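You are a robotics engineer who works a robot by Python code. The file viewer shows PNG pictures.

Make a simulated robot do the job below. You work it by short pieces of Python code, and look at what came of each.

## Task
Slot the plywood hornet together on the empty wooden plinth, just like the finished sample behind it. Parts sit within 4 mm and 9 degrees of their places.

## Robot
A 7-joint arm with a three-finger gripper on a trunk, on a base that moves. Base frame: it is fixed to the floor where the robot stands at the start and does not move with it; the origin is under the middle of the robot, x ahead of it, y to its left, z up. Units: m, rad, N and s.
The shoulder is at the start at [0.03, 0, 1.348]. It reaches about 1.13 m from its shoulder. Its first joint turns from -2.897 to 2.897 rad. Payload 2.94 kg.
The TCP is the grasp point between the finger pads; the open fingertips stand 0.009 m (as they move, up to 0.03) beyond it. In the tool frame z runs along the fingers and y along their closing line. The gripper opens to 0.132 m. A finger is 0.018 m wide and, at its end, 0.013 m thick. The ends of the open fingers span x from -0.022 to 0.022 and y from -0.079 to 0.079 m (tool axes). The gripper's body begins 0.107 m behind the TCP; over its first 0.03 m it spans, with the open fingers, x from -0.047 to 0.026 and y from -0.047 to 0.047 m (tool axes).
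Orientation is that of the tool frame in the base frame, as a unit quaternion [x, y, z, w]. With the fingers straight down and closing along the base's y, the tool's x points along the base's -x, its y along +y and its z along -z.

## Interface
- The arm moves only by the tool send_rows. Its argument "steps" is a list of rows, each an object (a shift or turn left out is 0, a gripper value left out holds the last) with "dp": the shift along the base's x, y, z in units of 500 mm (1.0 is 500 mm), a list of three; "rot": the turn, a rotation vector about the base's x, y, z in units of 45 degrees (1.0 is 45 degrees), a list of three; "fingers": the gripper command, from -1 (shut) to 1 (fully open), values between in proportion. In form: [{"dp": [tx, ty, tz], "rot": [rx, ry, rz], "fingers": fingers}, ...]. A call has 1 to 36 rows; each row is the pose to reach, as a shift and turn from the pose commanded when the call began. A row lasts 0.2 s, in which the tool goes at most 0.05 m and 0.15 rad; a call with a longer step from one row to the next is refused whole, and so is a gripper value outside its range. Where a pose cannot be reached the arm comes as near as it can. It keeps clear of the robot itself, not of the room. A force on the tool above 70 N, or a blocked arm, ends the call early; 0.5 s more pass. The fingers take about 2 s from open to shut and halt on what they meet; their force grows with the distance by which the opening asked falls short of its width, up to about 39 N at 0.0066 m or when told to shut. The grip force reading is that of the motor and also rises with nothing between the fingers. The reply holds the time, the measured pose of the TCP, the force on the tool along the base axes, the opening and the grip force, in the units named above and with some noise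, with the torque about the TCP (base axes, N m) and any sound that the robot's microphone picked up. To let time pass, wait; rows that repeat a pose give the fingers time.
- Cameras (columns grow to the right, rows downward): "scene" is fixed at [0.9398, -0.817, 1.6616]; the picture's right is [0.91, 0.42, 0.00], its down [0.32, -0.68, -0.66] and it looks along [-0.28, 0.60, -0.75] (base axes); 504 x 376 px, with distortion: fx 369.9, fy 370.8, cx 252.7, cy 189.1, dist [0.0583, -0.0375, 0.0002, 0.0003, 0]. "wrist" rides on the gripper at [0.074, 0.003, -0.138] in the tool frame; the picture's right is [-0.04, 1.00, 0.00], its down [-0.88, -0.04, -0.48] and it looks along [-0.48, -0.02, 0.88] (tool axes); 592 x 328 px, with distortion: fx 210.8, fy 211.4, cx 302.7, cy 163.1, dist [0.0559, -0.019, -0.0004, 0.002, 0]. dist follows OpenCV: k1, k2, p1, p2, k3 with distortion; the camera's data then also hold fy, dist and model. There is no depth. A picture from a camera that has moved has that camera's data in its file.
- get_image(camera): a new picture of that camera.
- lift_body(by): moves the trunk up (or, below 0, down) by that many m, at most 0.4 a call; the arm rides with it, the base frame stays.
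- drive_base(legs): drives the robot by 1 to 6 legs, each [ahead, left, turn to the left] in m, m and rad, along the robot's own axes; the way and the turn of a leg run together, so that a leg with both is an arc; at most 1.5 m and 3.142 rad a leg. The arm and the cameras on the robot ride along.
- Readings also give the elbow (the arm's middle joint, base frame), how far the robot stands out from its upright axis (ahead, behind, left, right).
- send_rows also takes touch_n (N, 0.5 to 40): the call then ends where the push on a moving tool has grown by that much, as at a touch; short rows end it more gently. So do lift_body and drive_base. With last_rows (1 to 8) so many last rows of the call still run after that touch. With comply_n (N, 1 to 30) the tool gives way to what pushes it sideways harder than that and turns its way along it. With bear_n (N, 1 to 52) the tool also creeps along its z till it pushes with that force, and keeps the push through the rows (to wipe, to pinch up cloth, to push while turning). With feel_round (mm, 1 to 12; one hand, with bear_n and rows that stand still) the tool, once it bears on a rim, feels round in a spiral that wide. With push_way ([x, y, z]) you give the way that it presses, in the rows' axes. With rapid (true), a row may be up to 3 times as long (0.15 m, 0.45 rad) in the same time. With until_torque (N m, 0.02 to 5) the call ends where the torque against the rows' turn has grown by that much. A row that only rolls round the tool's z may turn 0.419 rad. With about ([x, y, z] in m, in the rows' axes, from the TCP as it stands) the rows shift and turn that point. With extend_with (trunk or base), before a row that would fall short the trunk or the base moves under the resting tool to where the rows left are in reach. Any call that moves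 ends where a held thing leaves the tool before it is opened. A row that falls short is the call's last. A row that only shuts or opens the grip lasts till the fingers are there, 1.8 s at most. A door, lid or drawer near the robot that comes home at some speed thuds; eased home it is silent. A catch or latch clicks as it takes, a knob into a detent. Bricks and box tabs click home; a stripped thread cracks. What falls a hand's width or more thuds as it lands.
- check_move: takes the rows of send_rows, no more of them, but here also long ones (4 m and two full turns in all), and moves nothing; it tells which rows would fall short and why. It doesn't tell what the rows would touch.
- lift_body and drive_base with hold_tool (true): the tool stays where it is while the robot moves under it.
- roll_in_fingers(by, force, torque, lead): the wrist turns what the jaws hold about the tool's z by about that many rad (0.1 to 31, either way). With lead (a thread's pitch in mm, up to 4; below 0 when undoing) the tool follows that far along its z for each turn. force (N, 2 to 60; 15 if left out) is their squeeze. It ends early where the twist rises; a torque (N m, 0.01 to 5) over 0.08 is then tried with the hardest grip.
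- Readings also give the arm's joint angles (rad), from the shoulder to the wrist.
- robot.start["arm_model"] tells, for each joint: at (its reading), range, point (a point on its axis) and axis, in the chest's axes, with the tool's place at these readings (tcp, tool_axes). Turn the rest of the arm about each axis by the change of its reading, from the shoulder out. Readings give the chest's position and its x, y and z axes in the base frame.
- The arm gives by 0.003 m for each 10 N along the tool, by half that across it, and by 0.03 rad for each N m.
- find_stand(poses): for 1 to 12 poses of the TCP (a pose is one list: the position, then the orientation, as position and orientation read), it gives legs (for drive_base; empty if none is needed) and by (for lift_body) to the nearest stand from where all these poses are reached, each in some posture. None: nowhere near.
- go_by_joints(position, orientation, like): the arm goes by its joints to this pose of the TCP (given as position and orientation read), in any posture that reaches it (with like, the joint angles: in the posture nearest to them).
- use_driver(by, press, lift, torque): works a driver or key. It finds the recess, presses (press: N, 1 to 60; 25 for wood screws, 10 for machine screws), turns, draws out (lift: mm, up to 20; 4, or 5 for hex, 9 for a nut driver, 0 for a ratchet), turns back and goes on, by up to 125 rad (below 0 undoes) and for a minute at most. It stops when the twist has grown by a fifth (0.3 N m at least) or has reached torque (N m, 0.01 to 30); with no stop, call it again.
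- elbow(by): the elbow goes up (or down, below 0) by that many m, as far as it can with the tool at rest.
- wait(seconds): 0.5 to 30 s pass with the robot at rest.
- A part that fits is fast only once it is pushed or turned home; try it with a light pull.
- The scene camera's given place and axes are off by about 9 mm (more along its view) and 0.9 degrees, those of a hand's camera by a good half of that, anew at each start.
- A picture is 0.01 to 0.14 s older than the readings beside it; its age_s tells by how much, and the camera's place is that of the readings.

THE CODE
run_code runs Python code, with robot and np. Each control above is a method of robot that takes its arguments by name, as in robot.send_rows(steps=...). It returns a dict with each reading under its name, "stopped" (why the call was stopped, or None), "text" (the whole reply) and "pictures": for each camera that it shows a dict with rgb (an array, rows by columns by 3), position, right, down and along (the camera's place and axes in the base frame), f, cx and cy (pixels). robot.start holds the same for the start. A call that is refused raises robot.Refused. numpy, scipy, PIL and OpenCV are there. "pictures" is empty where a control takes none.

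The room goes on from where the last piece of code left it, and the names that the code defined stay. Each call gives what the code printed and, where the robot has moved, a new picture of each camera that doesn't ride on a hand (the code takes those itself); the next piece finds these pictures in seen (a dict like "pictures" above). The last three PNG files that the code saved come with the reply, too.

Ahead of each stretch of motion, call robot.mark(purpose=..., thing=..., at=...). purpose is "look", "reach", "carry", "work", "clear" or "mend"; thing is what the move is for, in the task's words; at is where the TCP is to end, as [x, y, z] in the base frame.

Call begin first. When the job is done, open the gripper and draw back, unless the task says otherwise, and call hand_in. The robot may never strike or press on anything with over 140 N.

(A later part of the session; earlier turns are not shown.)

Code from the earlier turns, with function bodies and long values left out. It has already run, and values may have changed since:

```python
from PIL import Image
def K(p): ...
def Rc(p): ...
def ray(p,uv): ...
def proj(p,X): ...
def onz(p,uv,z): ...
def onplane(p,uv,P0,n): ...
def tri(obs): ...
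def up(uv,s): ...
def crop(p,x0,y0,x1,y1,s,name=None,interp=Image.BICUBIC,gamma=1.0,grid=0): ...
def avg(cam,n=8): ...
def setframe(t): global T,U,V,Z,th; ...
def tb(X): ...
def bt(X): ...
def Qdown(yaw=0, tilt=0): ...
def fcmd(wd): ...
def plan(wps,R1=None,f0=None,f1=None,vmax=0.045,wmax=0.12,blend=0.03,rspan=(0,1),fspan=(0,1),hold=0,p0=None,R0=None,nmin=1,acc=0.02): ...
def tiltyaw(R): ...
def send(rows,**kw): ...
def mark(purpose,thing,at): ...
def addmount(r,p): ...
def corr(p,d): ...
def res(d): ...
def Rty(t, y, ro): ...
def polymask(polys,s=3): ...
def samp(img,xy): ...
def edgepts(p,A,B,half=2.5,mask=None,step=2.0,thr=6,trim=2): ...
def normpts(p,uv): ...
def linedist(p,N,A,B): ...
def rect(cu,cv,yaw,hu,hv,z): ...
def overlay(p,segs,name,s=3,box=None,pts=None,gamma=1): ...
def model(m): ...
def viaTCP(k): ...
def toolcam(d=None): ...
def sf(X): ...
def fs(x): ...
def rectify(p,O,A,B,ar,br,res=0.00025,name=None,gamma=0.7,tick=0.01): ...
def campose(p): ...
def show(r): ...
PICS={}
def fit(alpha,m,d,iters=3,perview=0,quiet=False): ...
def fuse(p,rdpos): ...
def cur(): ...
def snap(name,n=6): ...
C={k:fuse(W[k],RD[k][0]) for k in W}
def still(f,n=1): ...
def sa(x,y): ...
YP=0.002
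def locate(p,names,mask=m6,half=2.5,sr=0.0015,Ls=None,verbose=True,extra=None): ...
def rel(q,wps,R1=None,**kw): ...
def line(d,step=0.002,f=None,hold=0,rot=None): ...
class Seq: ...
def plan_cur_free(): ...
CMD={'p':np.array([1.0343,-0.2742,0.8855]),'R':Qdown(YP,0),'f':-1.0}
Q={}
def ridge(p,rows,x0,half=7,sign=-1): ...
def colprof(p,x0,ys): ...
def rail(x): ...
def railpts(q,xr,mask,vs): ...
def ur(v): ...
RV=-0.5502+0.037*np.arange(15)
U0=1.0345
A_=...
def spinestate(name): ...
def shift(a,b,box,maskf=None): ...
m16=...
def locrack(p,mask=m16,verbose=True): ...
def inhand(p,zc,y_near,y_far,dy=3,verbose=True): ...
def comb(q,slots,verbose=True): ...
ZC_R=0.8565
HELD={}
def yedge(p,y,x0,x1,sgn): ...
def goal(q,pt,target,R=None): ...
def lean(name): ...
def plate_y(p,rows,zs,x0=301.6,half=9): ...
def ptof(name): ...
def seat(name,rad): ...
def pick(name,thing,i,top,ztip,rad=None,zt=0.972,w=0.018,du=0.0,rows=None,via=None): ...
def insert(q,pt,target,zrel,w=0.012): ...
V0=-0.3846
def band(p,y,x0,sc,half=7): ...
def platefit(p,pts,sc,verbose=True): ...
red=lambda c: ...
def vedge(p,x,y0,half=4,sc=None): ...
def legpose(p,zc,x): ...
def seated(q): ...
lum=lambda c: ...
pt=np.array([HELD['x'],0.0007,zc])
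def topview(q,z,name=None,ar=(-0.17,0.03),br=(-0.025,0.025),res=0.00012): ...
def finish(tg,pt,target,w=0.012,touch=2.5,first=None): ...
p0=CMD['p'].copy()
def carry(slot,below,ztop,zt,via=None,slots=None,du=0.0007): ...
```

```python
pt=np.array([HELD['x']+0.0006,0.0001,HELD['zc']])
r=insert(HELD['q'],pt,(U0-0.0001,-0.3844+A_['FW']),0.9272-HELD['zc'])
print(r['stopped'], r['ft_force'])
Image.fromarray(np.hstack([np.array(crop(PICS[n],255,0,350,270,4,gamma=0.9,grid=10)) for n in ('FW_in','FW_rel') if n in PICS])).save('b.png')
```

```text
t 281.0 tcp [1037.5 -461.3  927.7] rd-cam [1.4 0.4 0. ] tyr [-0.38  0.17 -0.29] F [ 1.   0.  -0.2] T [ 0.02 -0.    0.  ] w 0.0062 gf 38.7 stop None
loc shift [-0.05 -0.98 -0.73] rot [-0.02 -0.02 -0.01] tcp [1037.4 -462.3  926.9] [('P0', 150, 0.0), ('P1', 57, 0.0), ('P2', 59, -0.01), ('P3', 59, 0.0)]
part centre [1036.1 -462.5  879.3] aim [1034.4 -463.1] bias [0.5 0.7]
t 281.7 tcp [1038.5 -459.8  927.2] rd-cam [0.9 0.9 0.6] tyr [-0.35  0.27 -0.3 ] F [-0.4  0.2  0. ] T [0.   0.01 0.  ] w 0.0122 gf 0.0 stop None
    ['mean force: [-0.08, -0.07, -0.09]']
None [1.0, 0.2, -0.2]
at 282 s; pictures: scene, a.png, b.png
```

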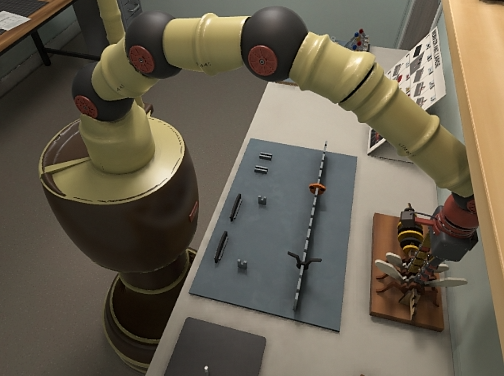

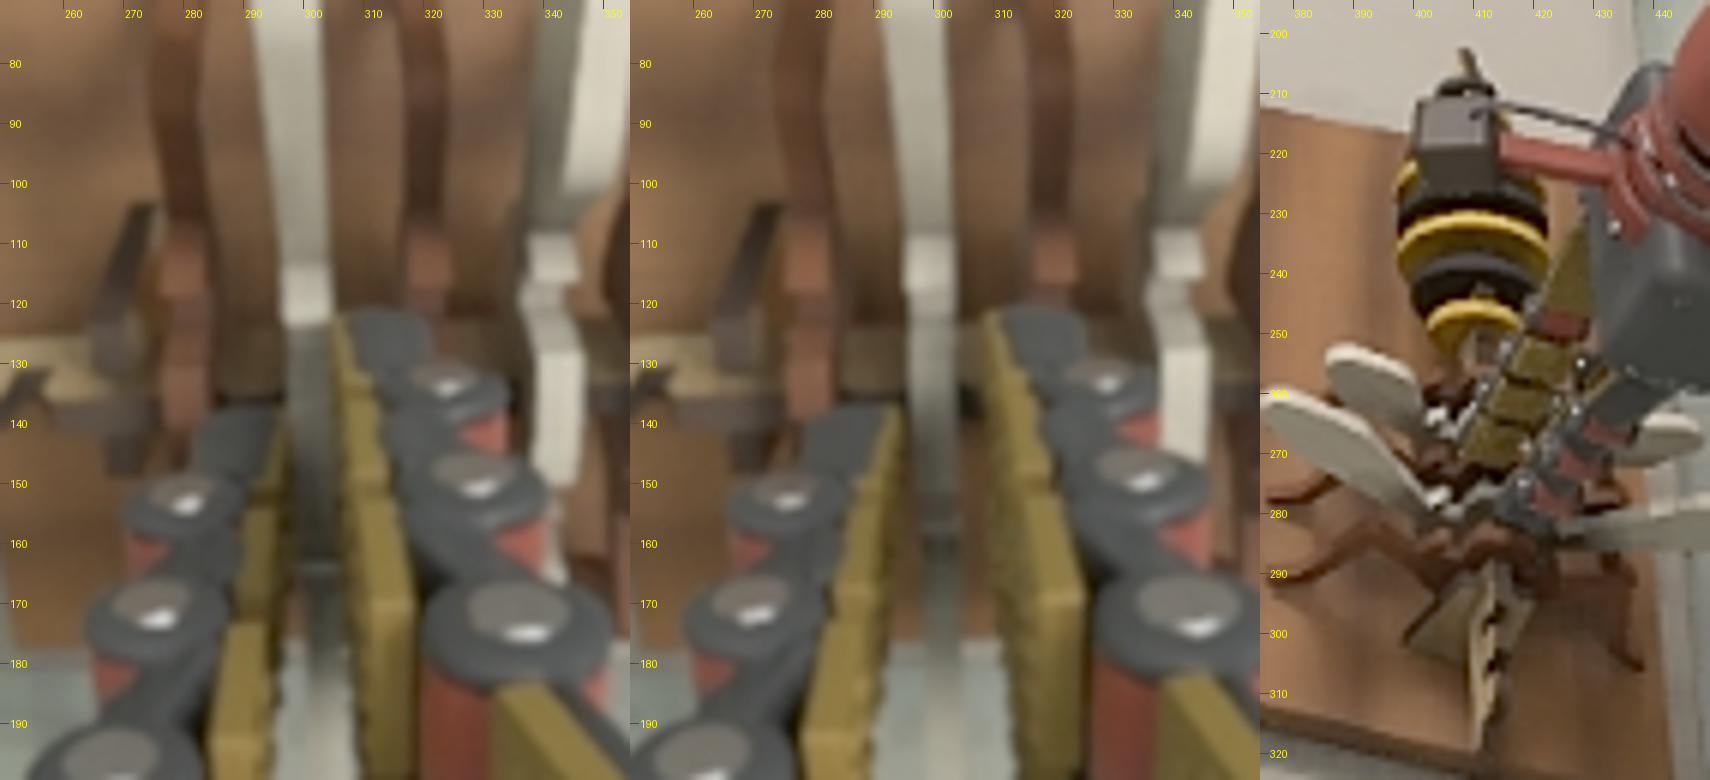

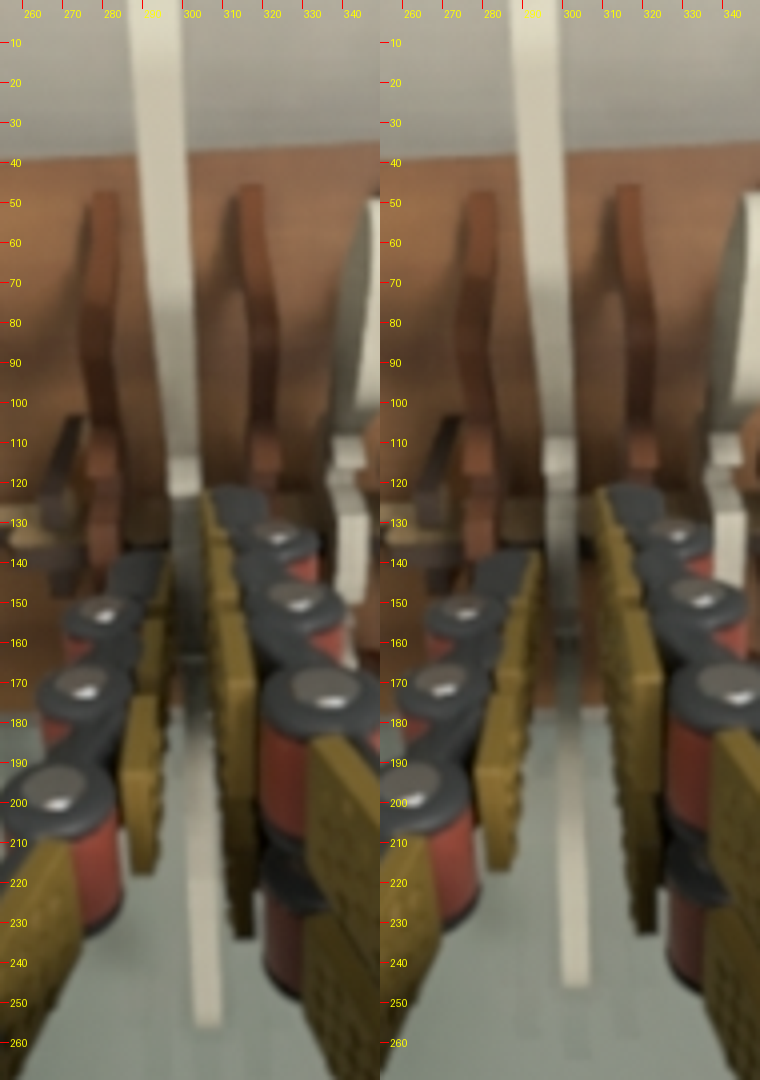

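```python
DV=-0.0004
pick('head','head',9,0.8775,0.8688,rows=[(0.018,0.869),(-0.010,0.875)],zt=0.987)
print(HELD['zc'],HELD['x'])
Image.fromarray(np.hstack([np.array(x) for x in HELD['ims']])).save('a.png')
```

```text
t 285.4 tcp [ 783.2 -219.   928.7] rd-cam [0.9 1.  0.1] tyr [-0.2  -0.23 -0.08] F [-1.2  0.1 -0.3] T [ 0.03 -0.01  0.  ] w 0.0181 gf 0.0 stop None
t 286.3 tcp [ 782.8 -217.6  913.2] rd-cam [ 1.9  0.6 -0.1] tyr [-0.14 -0.38 -0.07] F [ 0.3 -0.3  0.8] T [0.01 0.04 0.  ] w 0.0181 gf 0.0 stop None
loc shift [-1.62  0.05 -1.4 ] rot [ 0.01  0.05 -0.04] tcp [ 781.2 -217.5  911.8] [('T1', 89, -0.02), ('T2', 146, -0.02), ('T3', 26, -0.0)]
rail pts 136 offset mm -0.41 slope deg -0.01 rail top in tool [-1.3  0.1 46.1]
plate [[301.35, 6.7, -0.0001], [302.85, 6.9, 0.0001]] offset seen 0.03, by the map 0.35
t 287.3 tcp [ 784.9 -217.3  900.7] rd-cam [1.3 0.7 1.1] tyr [-0.4  -0.35 -0.17] F [-0.2 -0.7  0.2] T [-0.03  0.01 -0.01] w 0.0128 gf 0.1 stop None
t 288.3 tcp [ 784.6 -216.7  901. ] rd-cam [1.4 0.5 0.5] tyr [-0.5  -0.42 -0.31] F [-0.2 -0.1 -0.7] T [-0.01 -0.03 -0.05] w 0.0062 gf 35.1 stop None
    ['mean force: [0.22, -0.05, -0.18]']
loc shift [-1.5   0.1  -1.56] rot [ 0.03 -0.    0.  ] tcp [ 783.1 -216.6  899.4] [('T1', 91, 0.0), ('T2', 153, -0.02), ('T3', 20, -0.0)]
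rail pts 137 offset mm -0.12 slope deg -0.04 rail top in tool [ 0.2  0.2 33.7]
0.042947668769118374 0.00021671680340597897
at 288 s; pictures: scene, a.png
```

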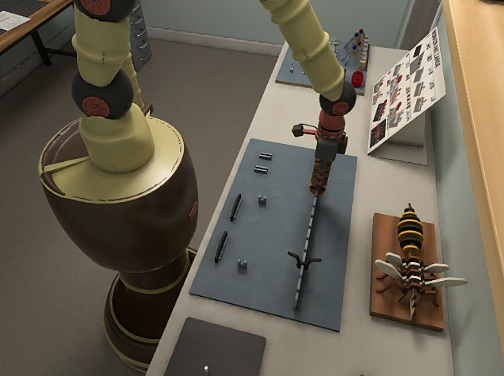

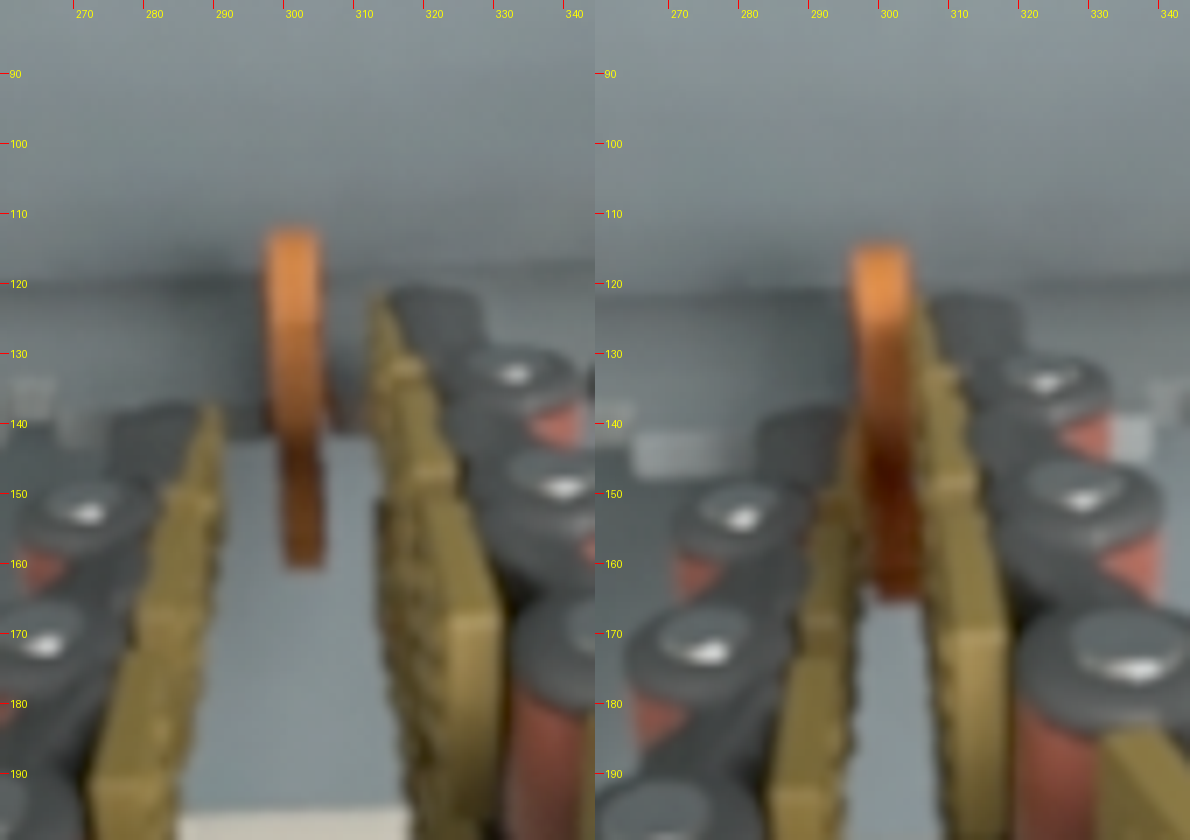

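```python
carry('head',0.020,0.885,0.975,via=[(0.89,V0+A_['head'],1.0)],slots=['ant'],du=0.001)
Image.fromarray(np.hstack([np.array(x) for x in HELD['ims']+[crop(PICS['head_over'],260,80,345,200,7,gamma=0.7,grid=10)]])).save('a.png')
for n in ('head_grip','head_over'): print(n,[round(vedge(PICS[n],x,y),1) for x,y in ((300.5,114.5),(303,165.5))])
```

```text
t 292.6 tcp [1034.6 -507.4  961.3] rd-cam [ 1.2 -0.   0.2] tyr [-0.14  0.24 -0.15] F [ 0.2 -0.  -0.2] T [-0.02 -0.01 -0.01] w 0.0062 gf 38.4 stop None
t 293.5 tcp [1035.8 -507.9  951.6] rd-cam [1.3 0.3 0.3] tyr [-0.11  0.18 -0.15] F [ 0.5 -0.2 -0.5] T [-0.01  0.03 -0.02] w 0.0062 gf 38.0 stop None
loc shift [ 0.11 -0.54 -0.52] rot [-0.02 -0.02 -0.02] tcp [1035.9 -508.5  951.1] [('P0', 132, -0.0), ('P1', 49, -0.0), ('P2', 69, 0.01), ('P3', 41, 0.0)]
slots [(-142, 0.1)]
V0 -0.3844000000000001
part centre [1035.6 -508.6  903.1] slot v -508.3 located-cmd [ 0.2 -0.2 -0.9]
head_grip [np.float64(115.1), np.float64(165.8)]
head_over [np.float64(114.6), np.float64(165.6)]
at 294 s; pictures: scene, c.png, a.png
```

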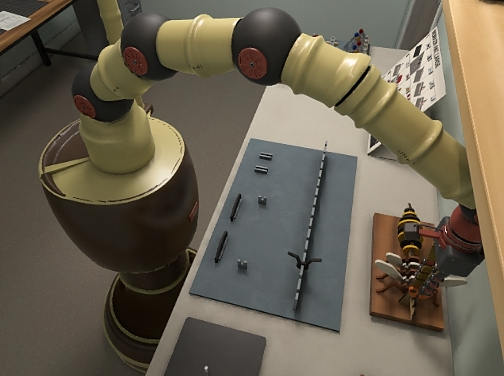

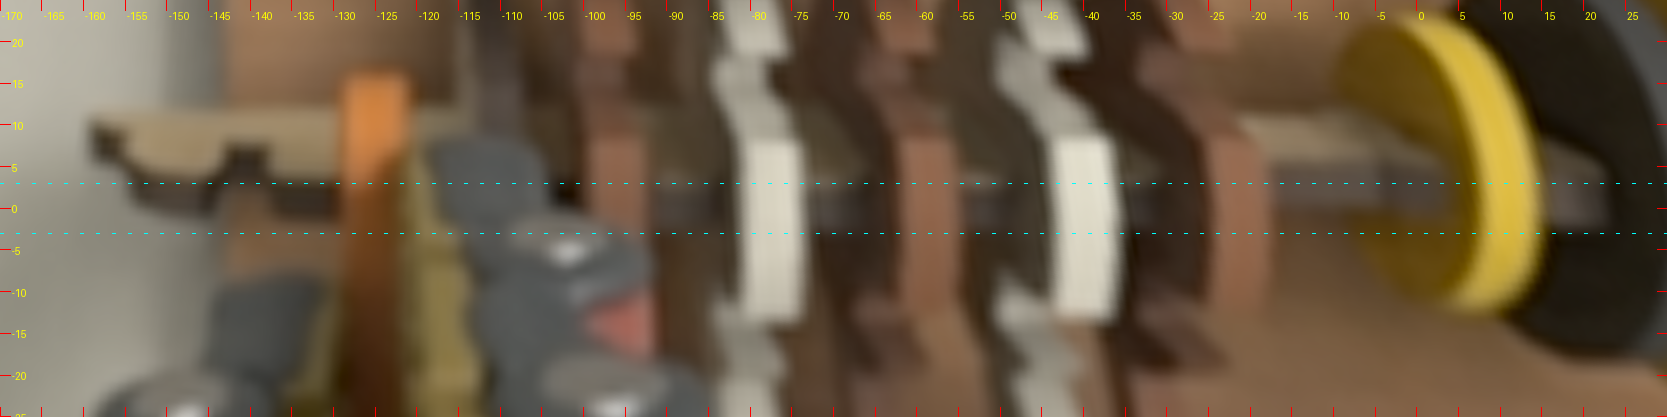

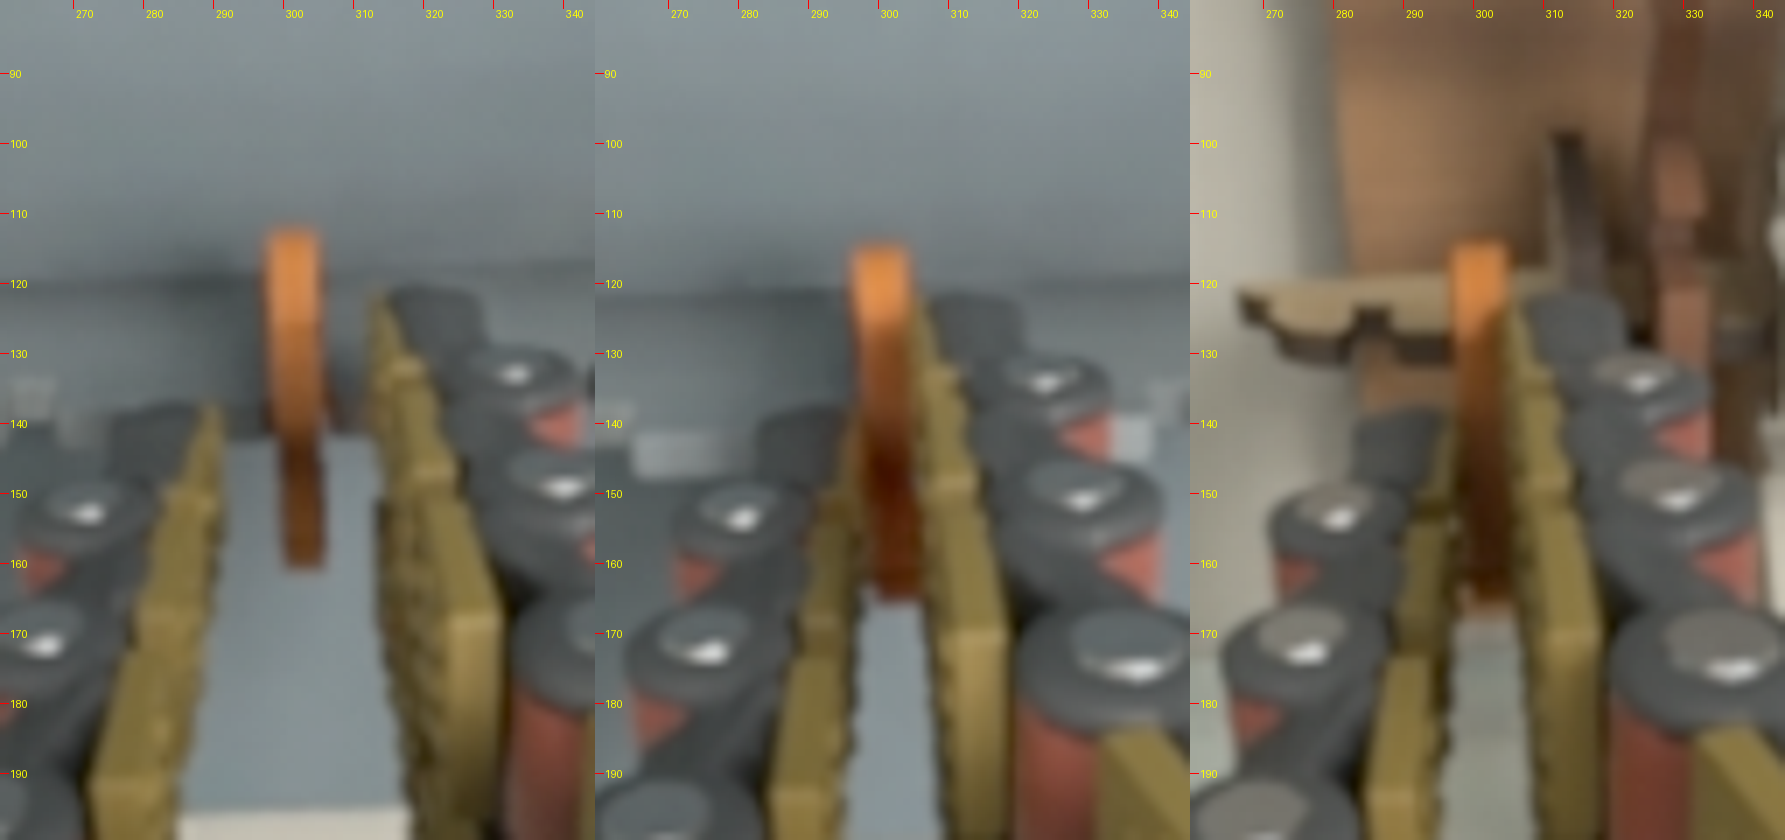

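```python
pt=np.array([HELD['x']+0.0002,0.0,HELD['zc']])
r=insert(HELD['q'],pt,(1.0341,-0.3844+A_['head']),0.9178-HELD['zc'])
print(r['stopped'], r['ft_force'])
if not r['stopped']:
    print('seated zc,x',seated(HELD['qrel']),[round(vedge(PICS['head_rel'],x,y),1) for x,y in ((300.5,114),(303,163))])
```

```text
t 295.7 tcp [1033.  -507.9  919. ] rd-cam [2.2 0.8 0.6] tyr [-0.12  0.19 -0.15] F [ 0.5  0.4 -0.9] T [ 0.05 -0.03  0.04] w 0.0062 gf 37.9 stop None
loc shift [ 0.33 -0.46 -0.81] rot [-0.01 -0.04 -0.01] tcp [1033.3 -508.3  918.2] [('P0', 144, 0.01), ('P1', 45, -0.0), ('P2', 67, 0.02), ('P3', 42, -0.03)]
part centre [1032.9 -508.4  875.3] aim [1034.1 -508.1] bias [-1.4 -0.3]
t 296.9 tcp [1032.8 -507.8  919.3] rd-cam [2.2 0.8 0.6] tyr [-0.18  0.18 -0.12] F [-0.5  0.9 -0.3] T [-0.   -0.01 -0.02] w 0.0121 gf 0.1 stop None
    ['mean force: [0.34, 0.08, -0.15]']
None [0.4, 0.5, -0.9]
seated zc,x (np.float64(0.04937074498620507), np.float64(-0.0014346764414340306)) [np.float64(115.4), np.float64(164.5)]
at 297 s; pictures: scene, a.png
```

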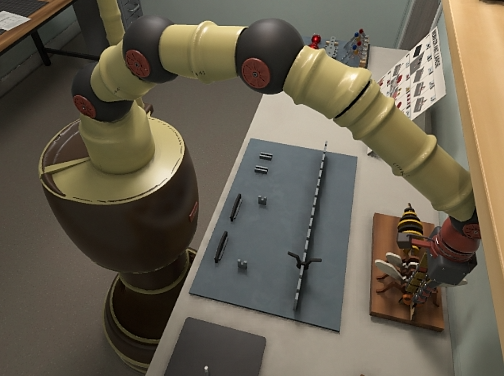

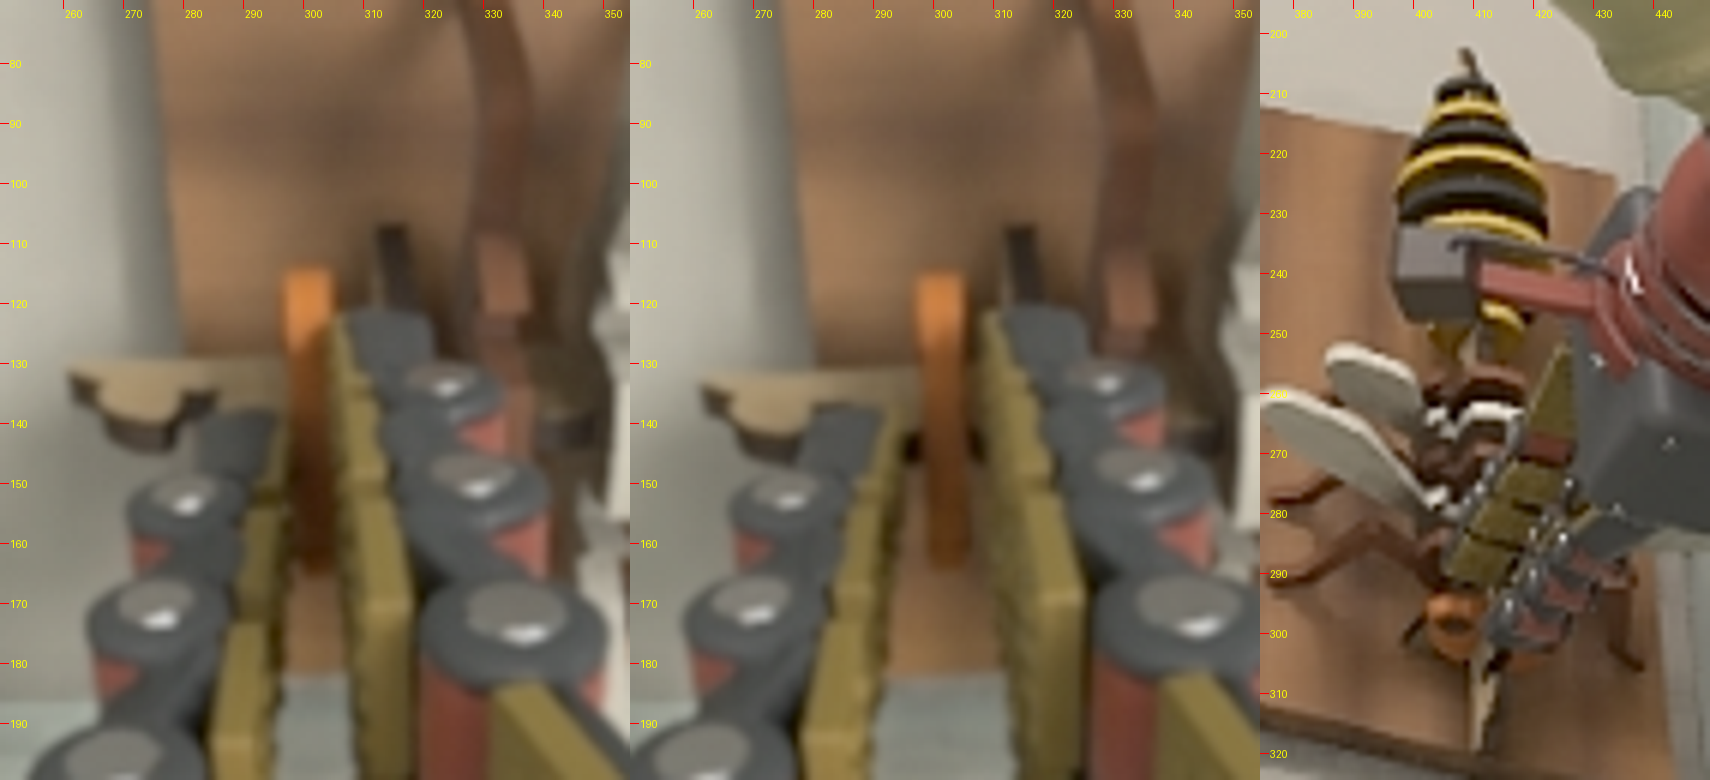

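```python
ims=[]
for n in ('L3_pre','HW_pre','L1_pre'):
    q=locrack(PICS[n],m16,verbose=False); sgn=np.sign(tb(q['position'])[1]-RV[2])
    ims.append(np.array(rectify(q,bt((ur(RV[2]),RV[2]+0.0005+0.003*sgn,ZC_R)),U,Z,(-0.045,0.045),(-0.025,0.06),res=0.00015,tick=0.005)))
Image.fromarray(np.hstack(ims)).save('a.png')
Image.fromarray(np.hstack([np.array(crop(PICS['HW_pre'],150,60,260,220,5,gamma=0.7,grid=10)),np.array(crop(PICS['L1_pre'],350,60,460,220,5,gamma=0.7,grid=10)),np.array(crop(PICS['L3_pre'],0,60,110,220,5,gamma=0.7,grid=10))])).save('b.png')
```

```text
at 297 s; pictures: a.png, b.png
```

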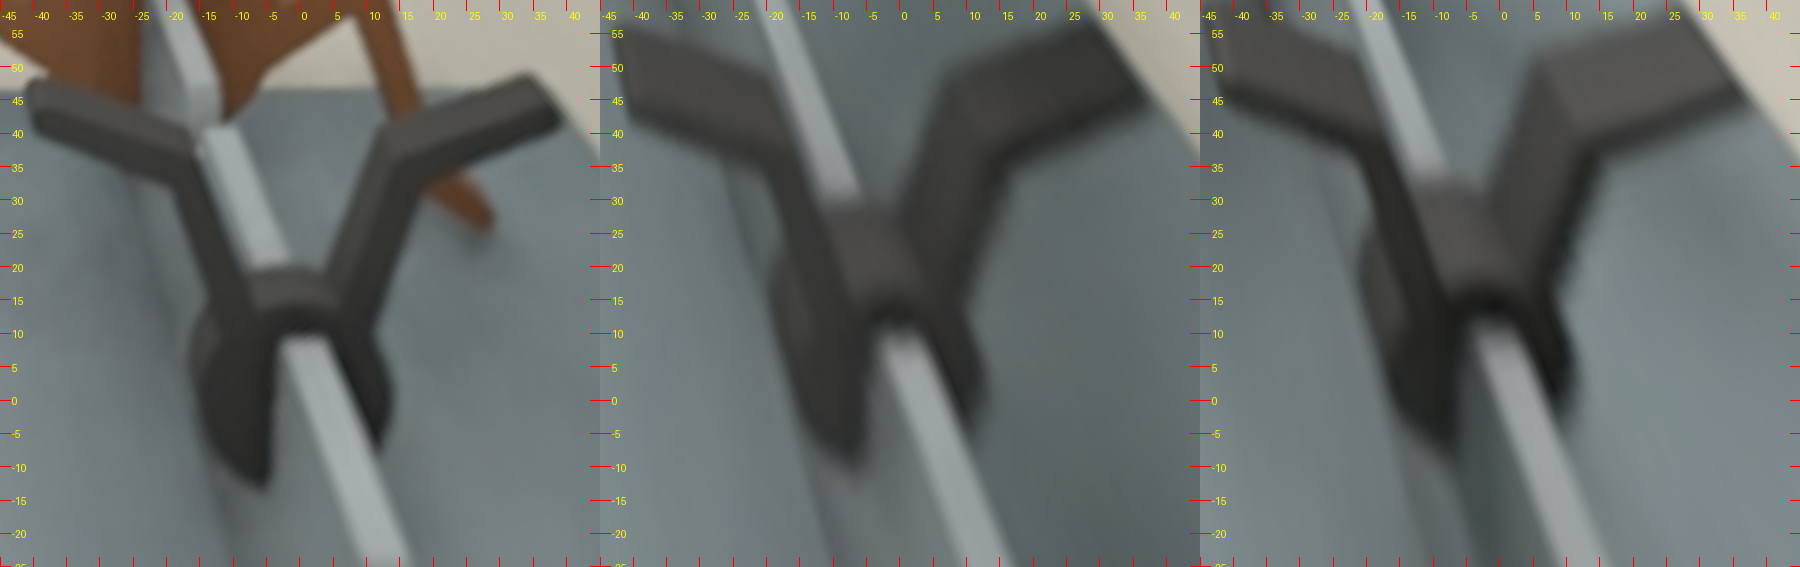

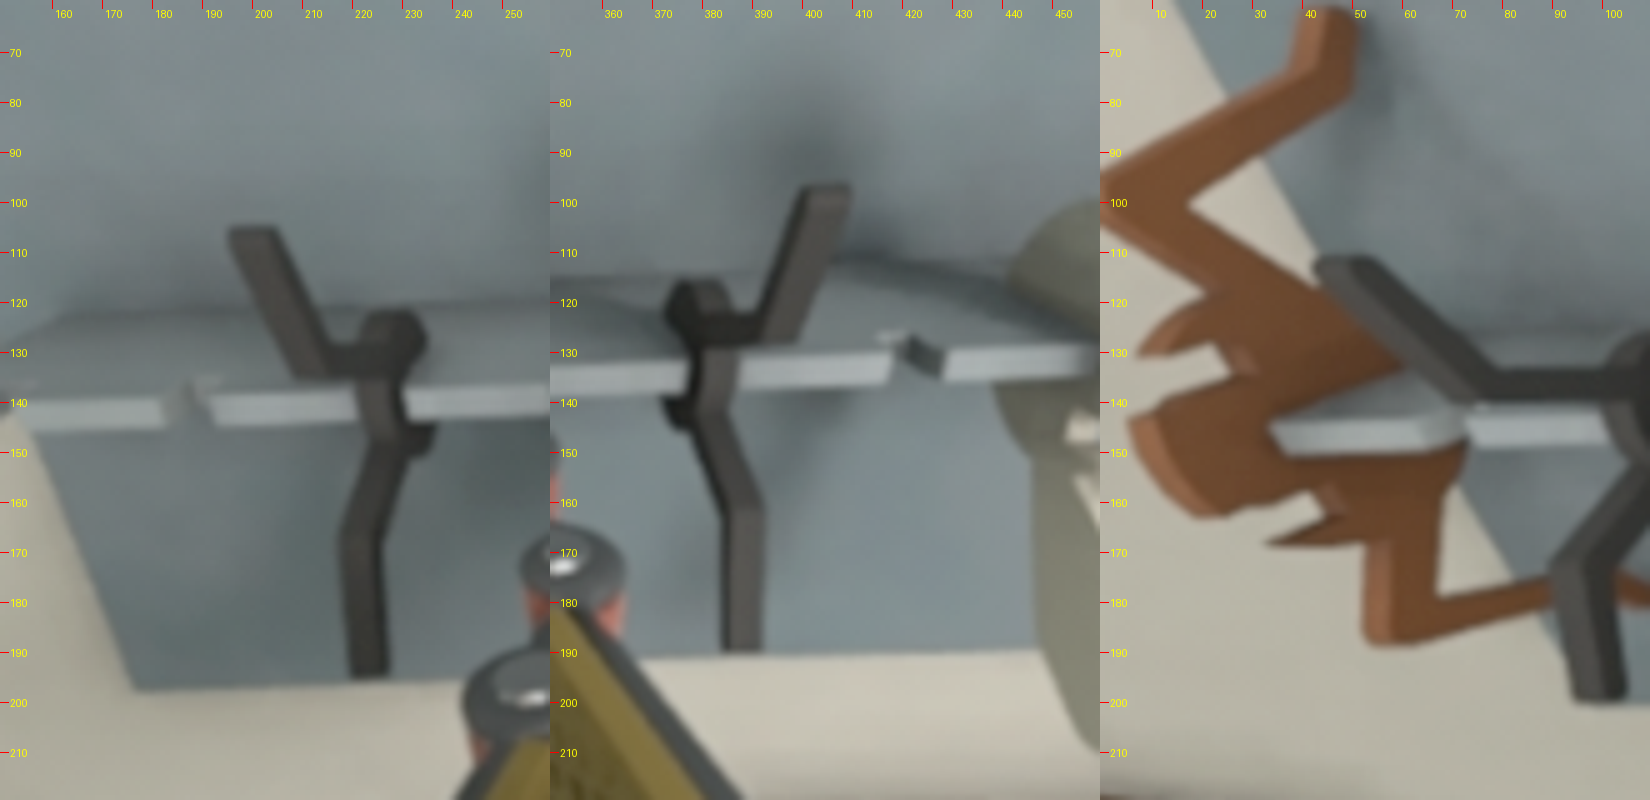

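```python
ims=[]
for n,i in (('L2_pre',9),('L3_pre',0),('L3_pre',4)):
    q=locrack(PICS[n],m16,verbose=False); sgn=np.sign(tb(q['position'])[1]-RV[i])
    ims.append(np.array(rectify(q,bt((ur(RV[i]),RV[i]+0.003*sgn,ZC_R)),U,Z,(-0.045,0.045),(-0.03,0.045),res=0.00015,tick=0.005)))
Image.fromarray(np.hstack(ims)).save('a.png')
crop(Q[10],0,0,592,328,3,gamma=0.7,grid=20).save('b.png')
crop(C[3],0,0,592,328,3,gamma=0.7,grid=20).save('c.png')
```

```text
at 297 s; pictures: a.png, b.png, c.png
```

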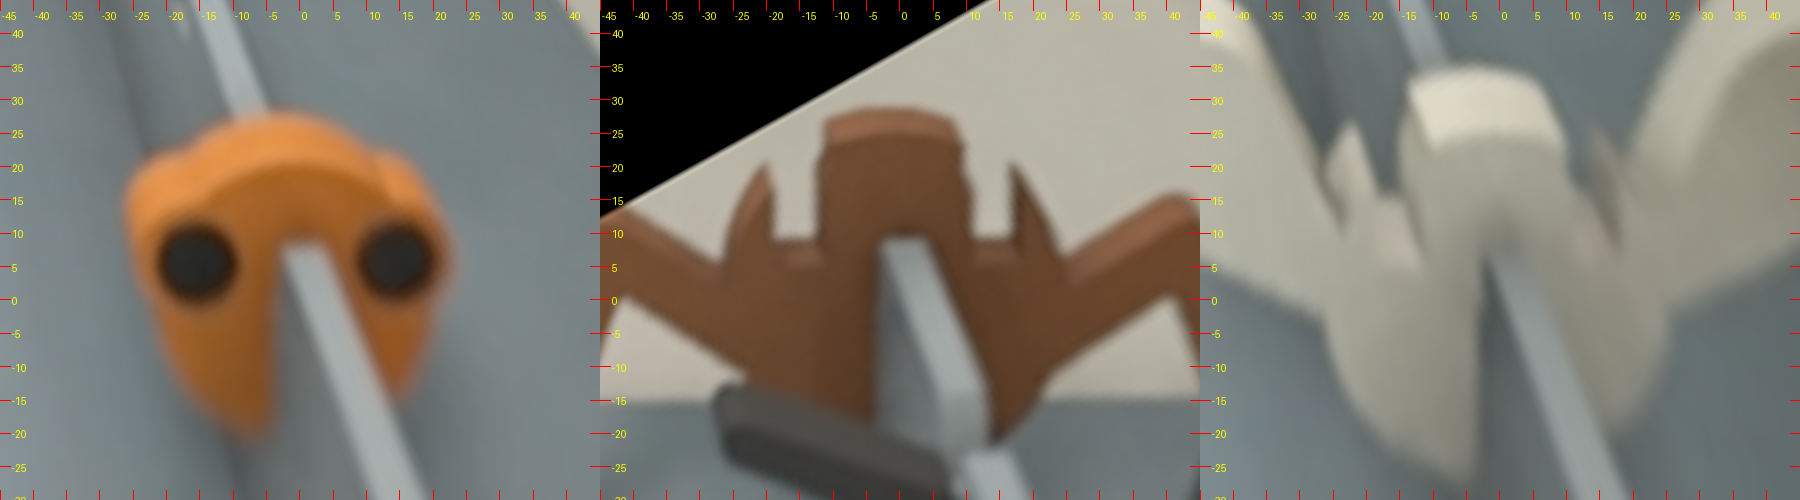

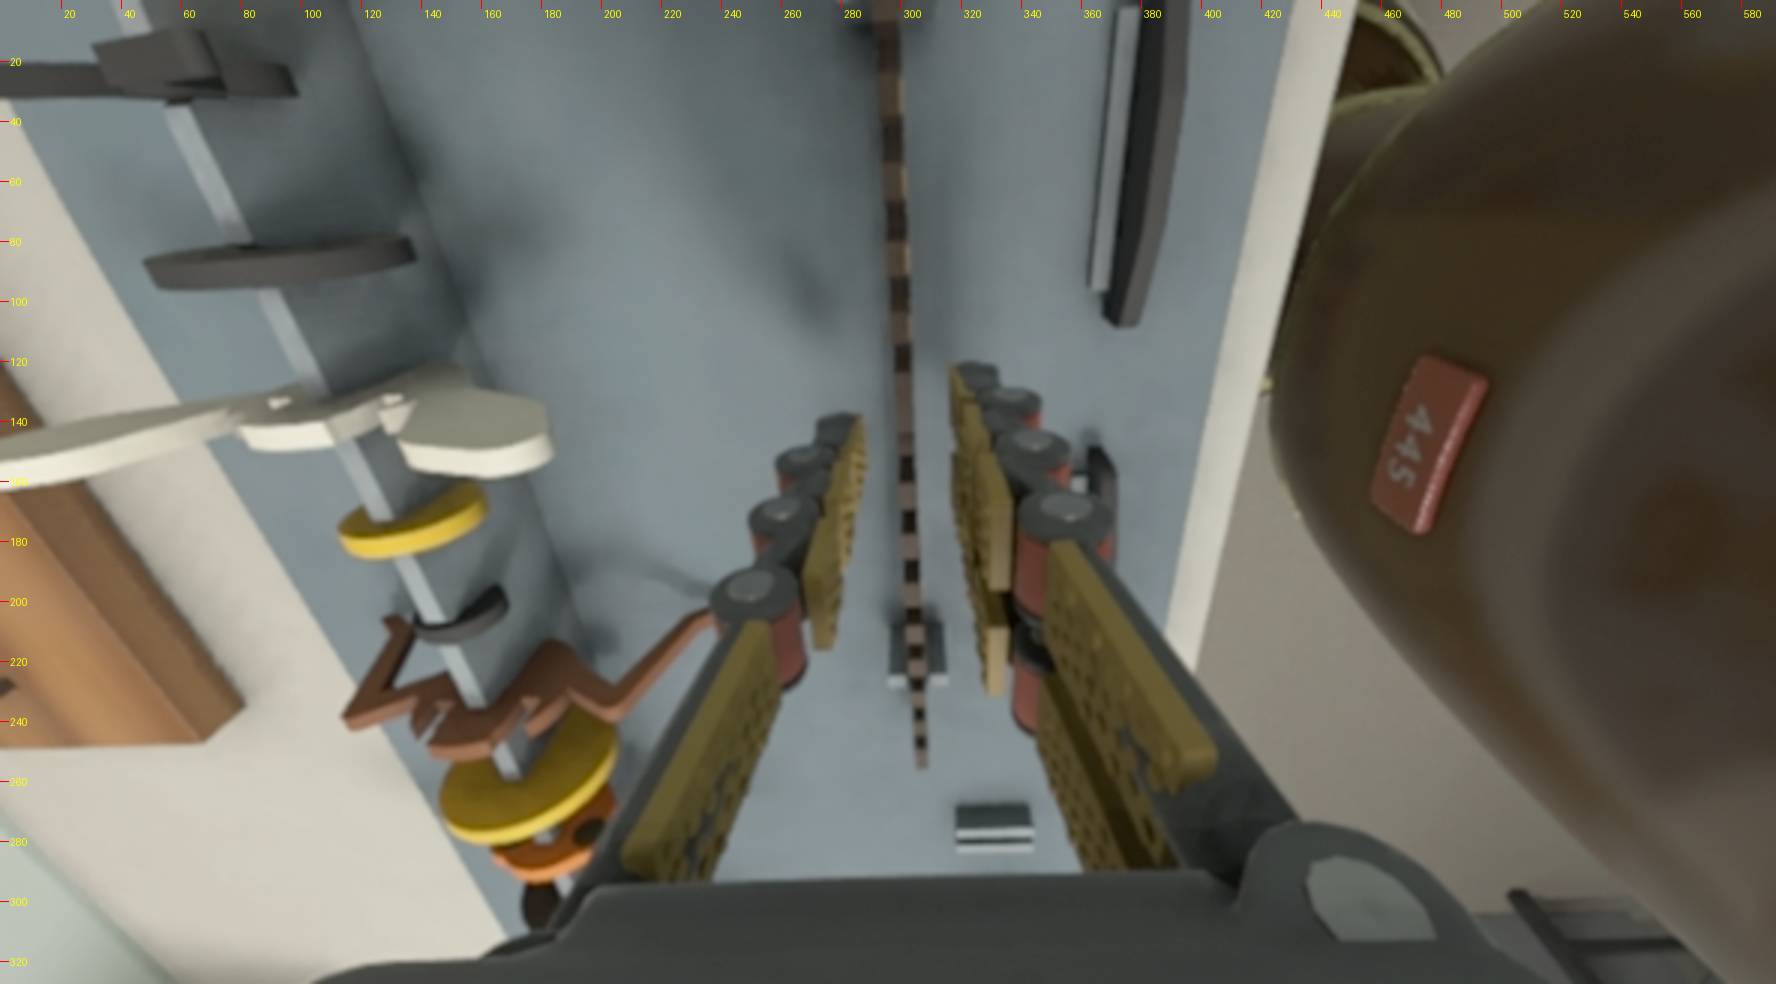

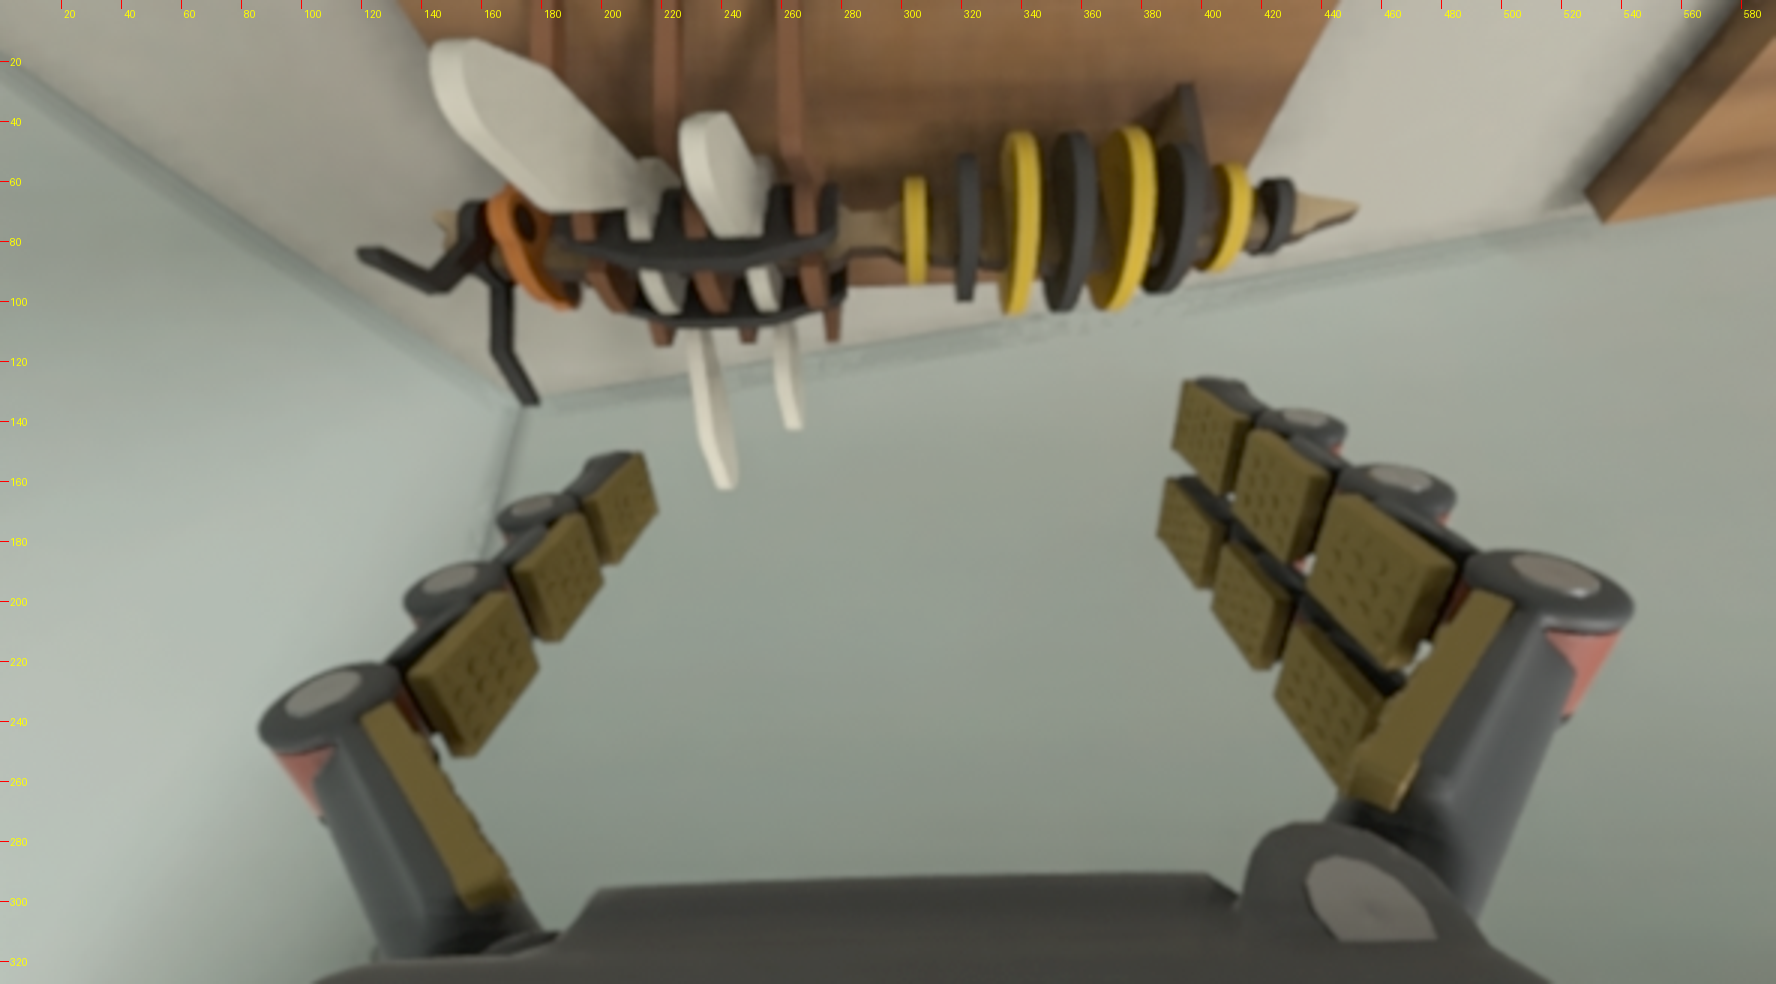

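```python
DV=-0.0004
pick('ant','antennae',2,0.893,0.8692,rows=[(0.03,0.899),(-0.03,0.899)],zt=0.982)
print(HELD['zc'],HELD['x'])
Image.fromarray(np.hstack([np.array(crop(PICS[n],260,80,345,220,7,gamma=0.6,grid=10)) for n in ('ant_pre','ant_grip')])).save('a.png')
```

```text
t 299.4 tcp [ 778.  -476.2  943.9] rd-cam [1.7 0.5 0.7] tyr [-0.23 -0.3  -0.08] F [ 0.7 -0.4  1.3] T [-0.    0.03 -0.01] w 0.0177 gf 0.2 stop None
t 300.4 tcp [ 779.  -474.9  928.9] rd-cam [1.1 1.1 0.2] tyr [-0.23 -0.27 -0.15] F [-0.8  0.   0.2] T [-0.01  0.01 -0.01] w 0.0177 gf 0.1 stop None
loc shift [-1.62 -0.35 -0.98] rot [ 0.    0.03 -0.02] tcp [ 777.4 -475.2  927.9] [('T2', 115, -0.03), ('T3', 91, -0.0)]
rail pts 100 offset mm 0.08 slope deg -0.10 rail top in tool [-3.4  0.2 62.1]
plate [[299.45, 7.5, -0.0012], [302.2, 5.8, -0.0014]] offset seen -1.26, by the map -0.98
t 301.5 tcp [ 781.8 -475.8  899.3] rd-cam [2.3 1.  1.1] tyr [-0.16 -0.35 -0.05] F [-0.4  0.8  0.2] T [-0.02 -0.05  0.01] w 0.0137 gf 0.0 stop None
t 302.7 tcp [ 781.5 -475.9  898.8] rd-cam [1.  1.  0.7] tyr [-0.06 -0.35 -0.37] F [-0.3 -0.1  1.1] T [-0.02 -0.03 -0.03] w 0.0062 gf 37.9 stop None
    ['mean force: [0.21, 0.05, -0.11]']
loc shift [-0.93 -0.7  -0.36] rot [-0.03  0.    0.01] tcp [ 780.6 -476.6  898.4] [('T2', 115, -0.02), ('T3', 95, 0.03)]
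rail pts 91 offset mm -0.02 slope deg -0.04 rail top in tool [ 0.1  0.2 32.7]
0.04191277424715911 9.325867556823763e-05
at 303 s; pictures: scene, a.png
```

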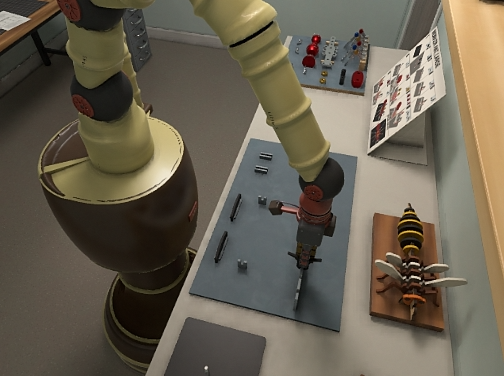

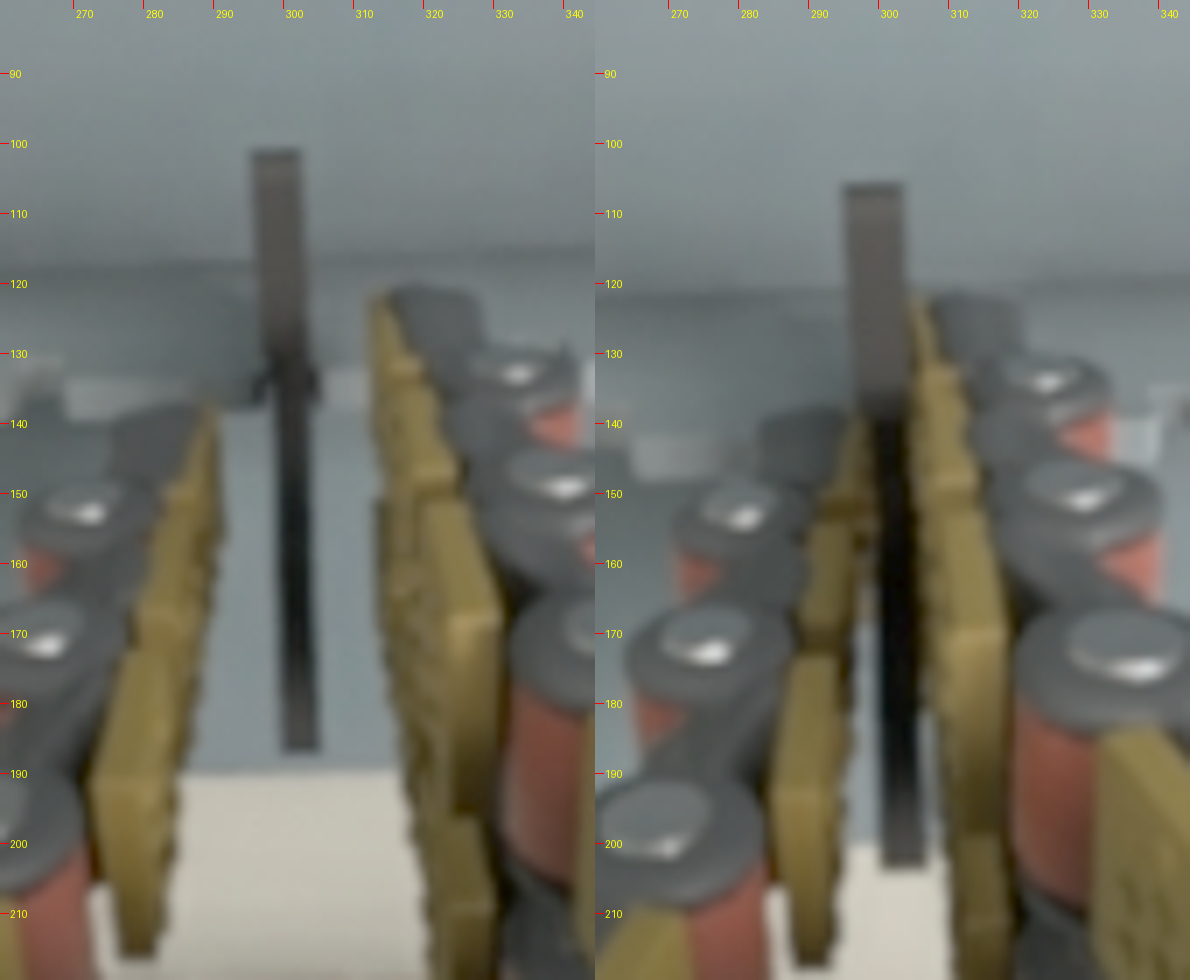

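```python
carry('ant',0.014,0.889,0.965,via=[(0.90,V0+A_['ant'],0.985)],du=0.0005)
Image.fromarray(np.hstack([np.array(crop(PICS[n],260,80,345,220,7,gamma=0.6,grid=10)) for n in ('ant_pre','ant_grip','ant_over')])).save('a.png')
for n in ('ant_grip','ant_over'): print(n,[round(vedge(PICS[n],x,y),1) for x,y in ((299,105.5),(303.5,203.5))])
```

```text
t 305.3 tcp [1035.3 -525.6  959.6] rd-cam [1.2 0.1 0.8] tyr [-0.14  0.21 -0.09] F [ 0.1 -0.1  0.2] T [ 0.01 -0.02  0.  ] w 0.0062 gf 38.6 stop None
t 306.1 tcp [1035.4 -524.9  949.6] rd-cam [1.2 0.6 0.4] tyr [-0.35  0.16 -0.01] F [-0.3  0.1  0.4] T [-0.02 -0.04  0.02] w 0.0062 gf 37.3 stop None
loc shift [-0.22 -1.45  0.12] rot [-0.01 -0.01 -0.01] tcp [1035.1 -526.3  949.7] [('P0', 131, 0.0), ('P1', 55, -0.0), ('P2', 70, 0.01), ('P3', 29, 0.0)]
part centre [1034.8 -526.3  902.8] slot v -526.3 located-cmd [ 0.  -0.   0.8]
ant_grip [np.float64(105.6), np.float64(203.9)]
ant_over [np.float64(105.6), np.float64(203.8)]
at 306 s; pictures: scene, c.png, a.png
```

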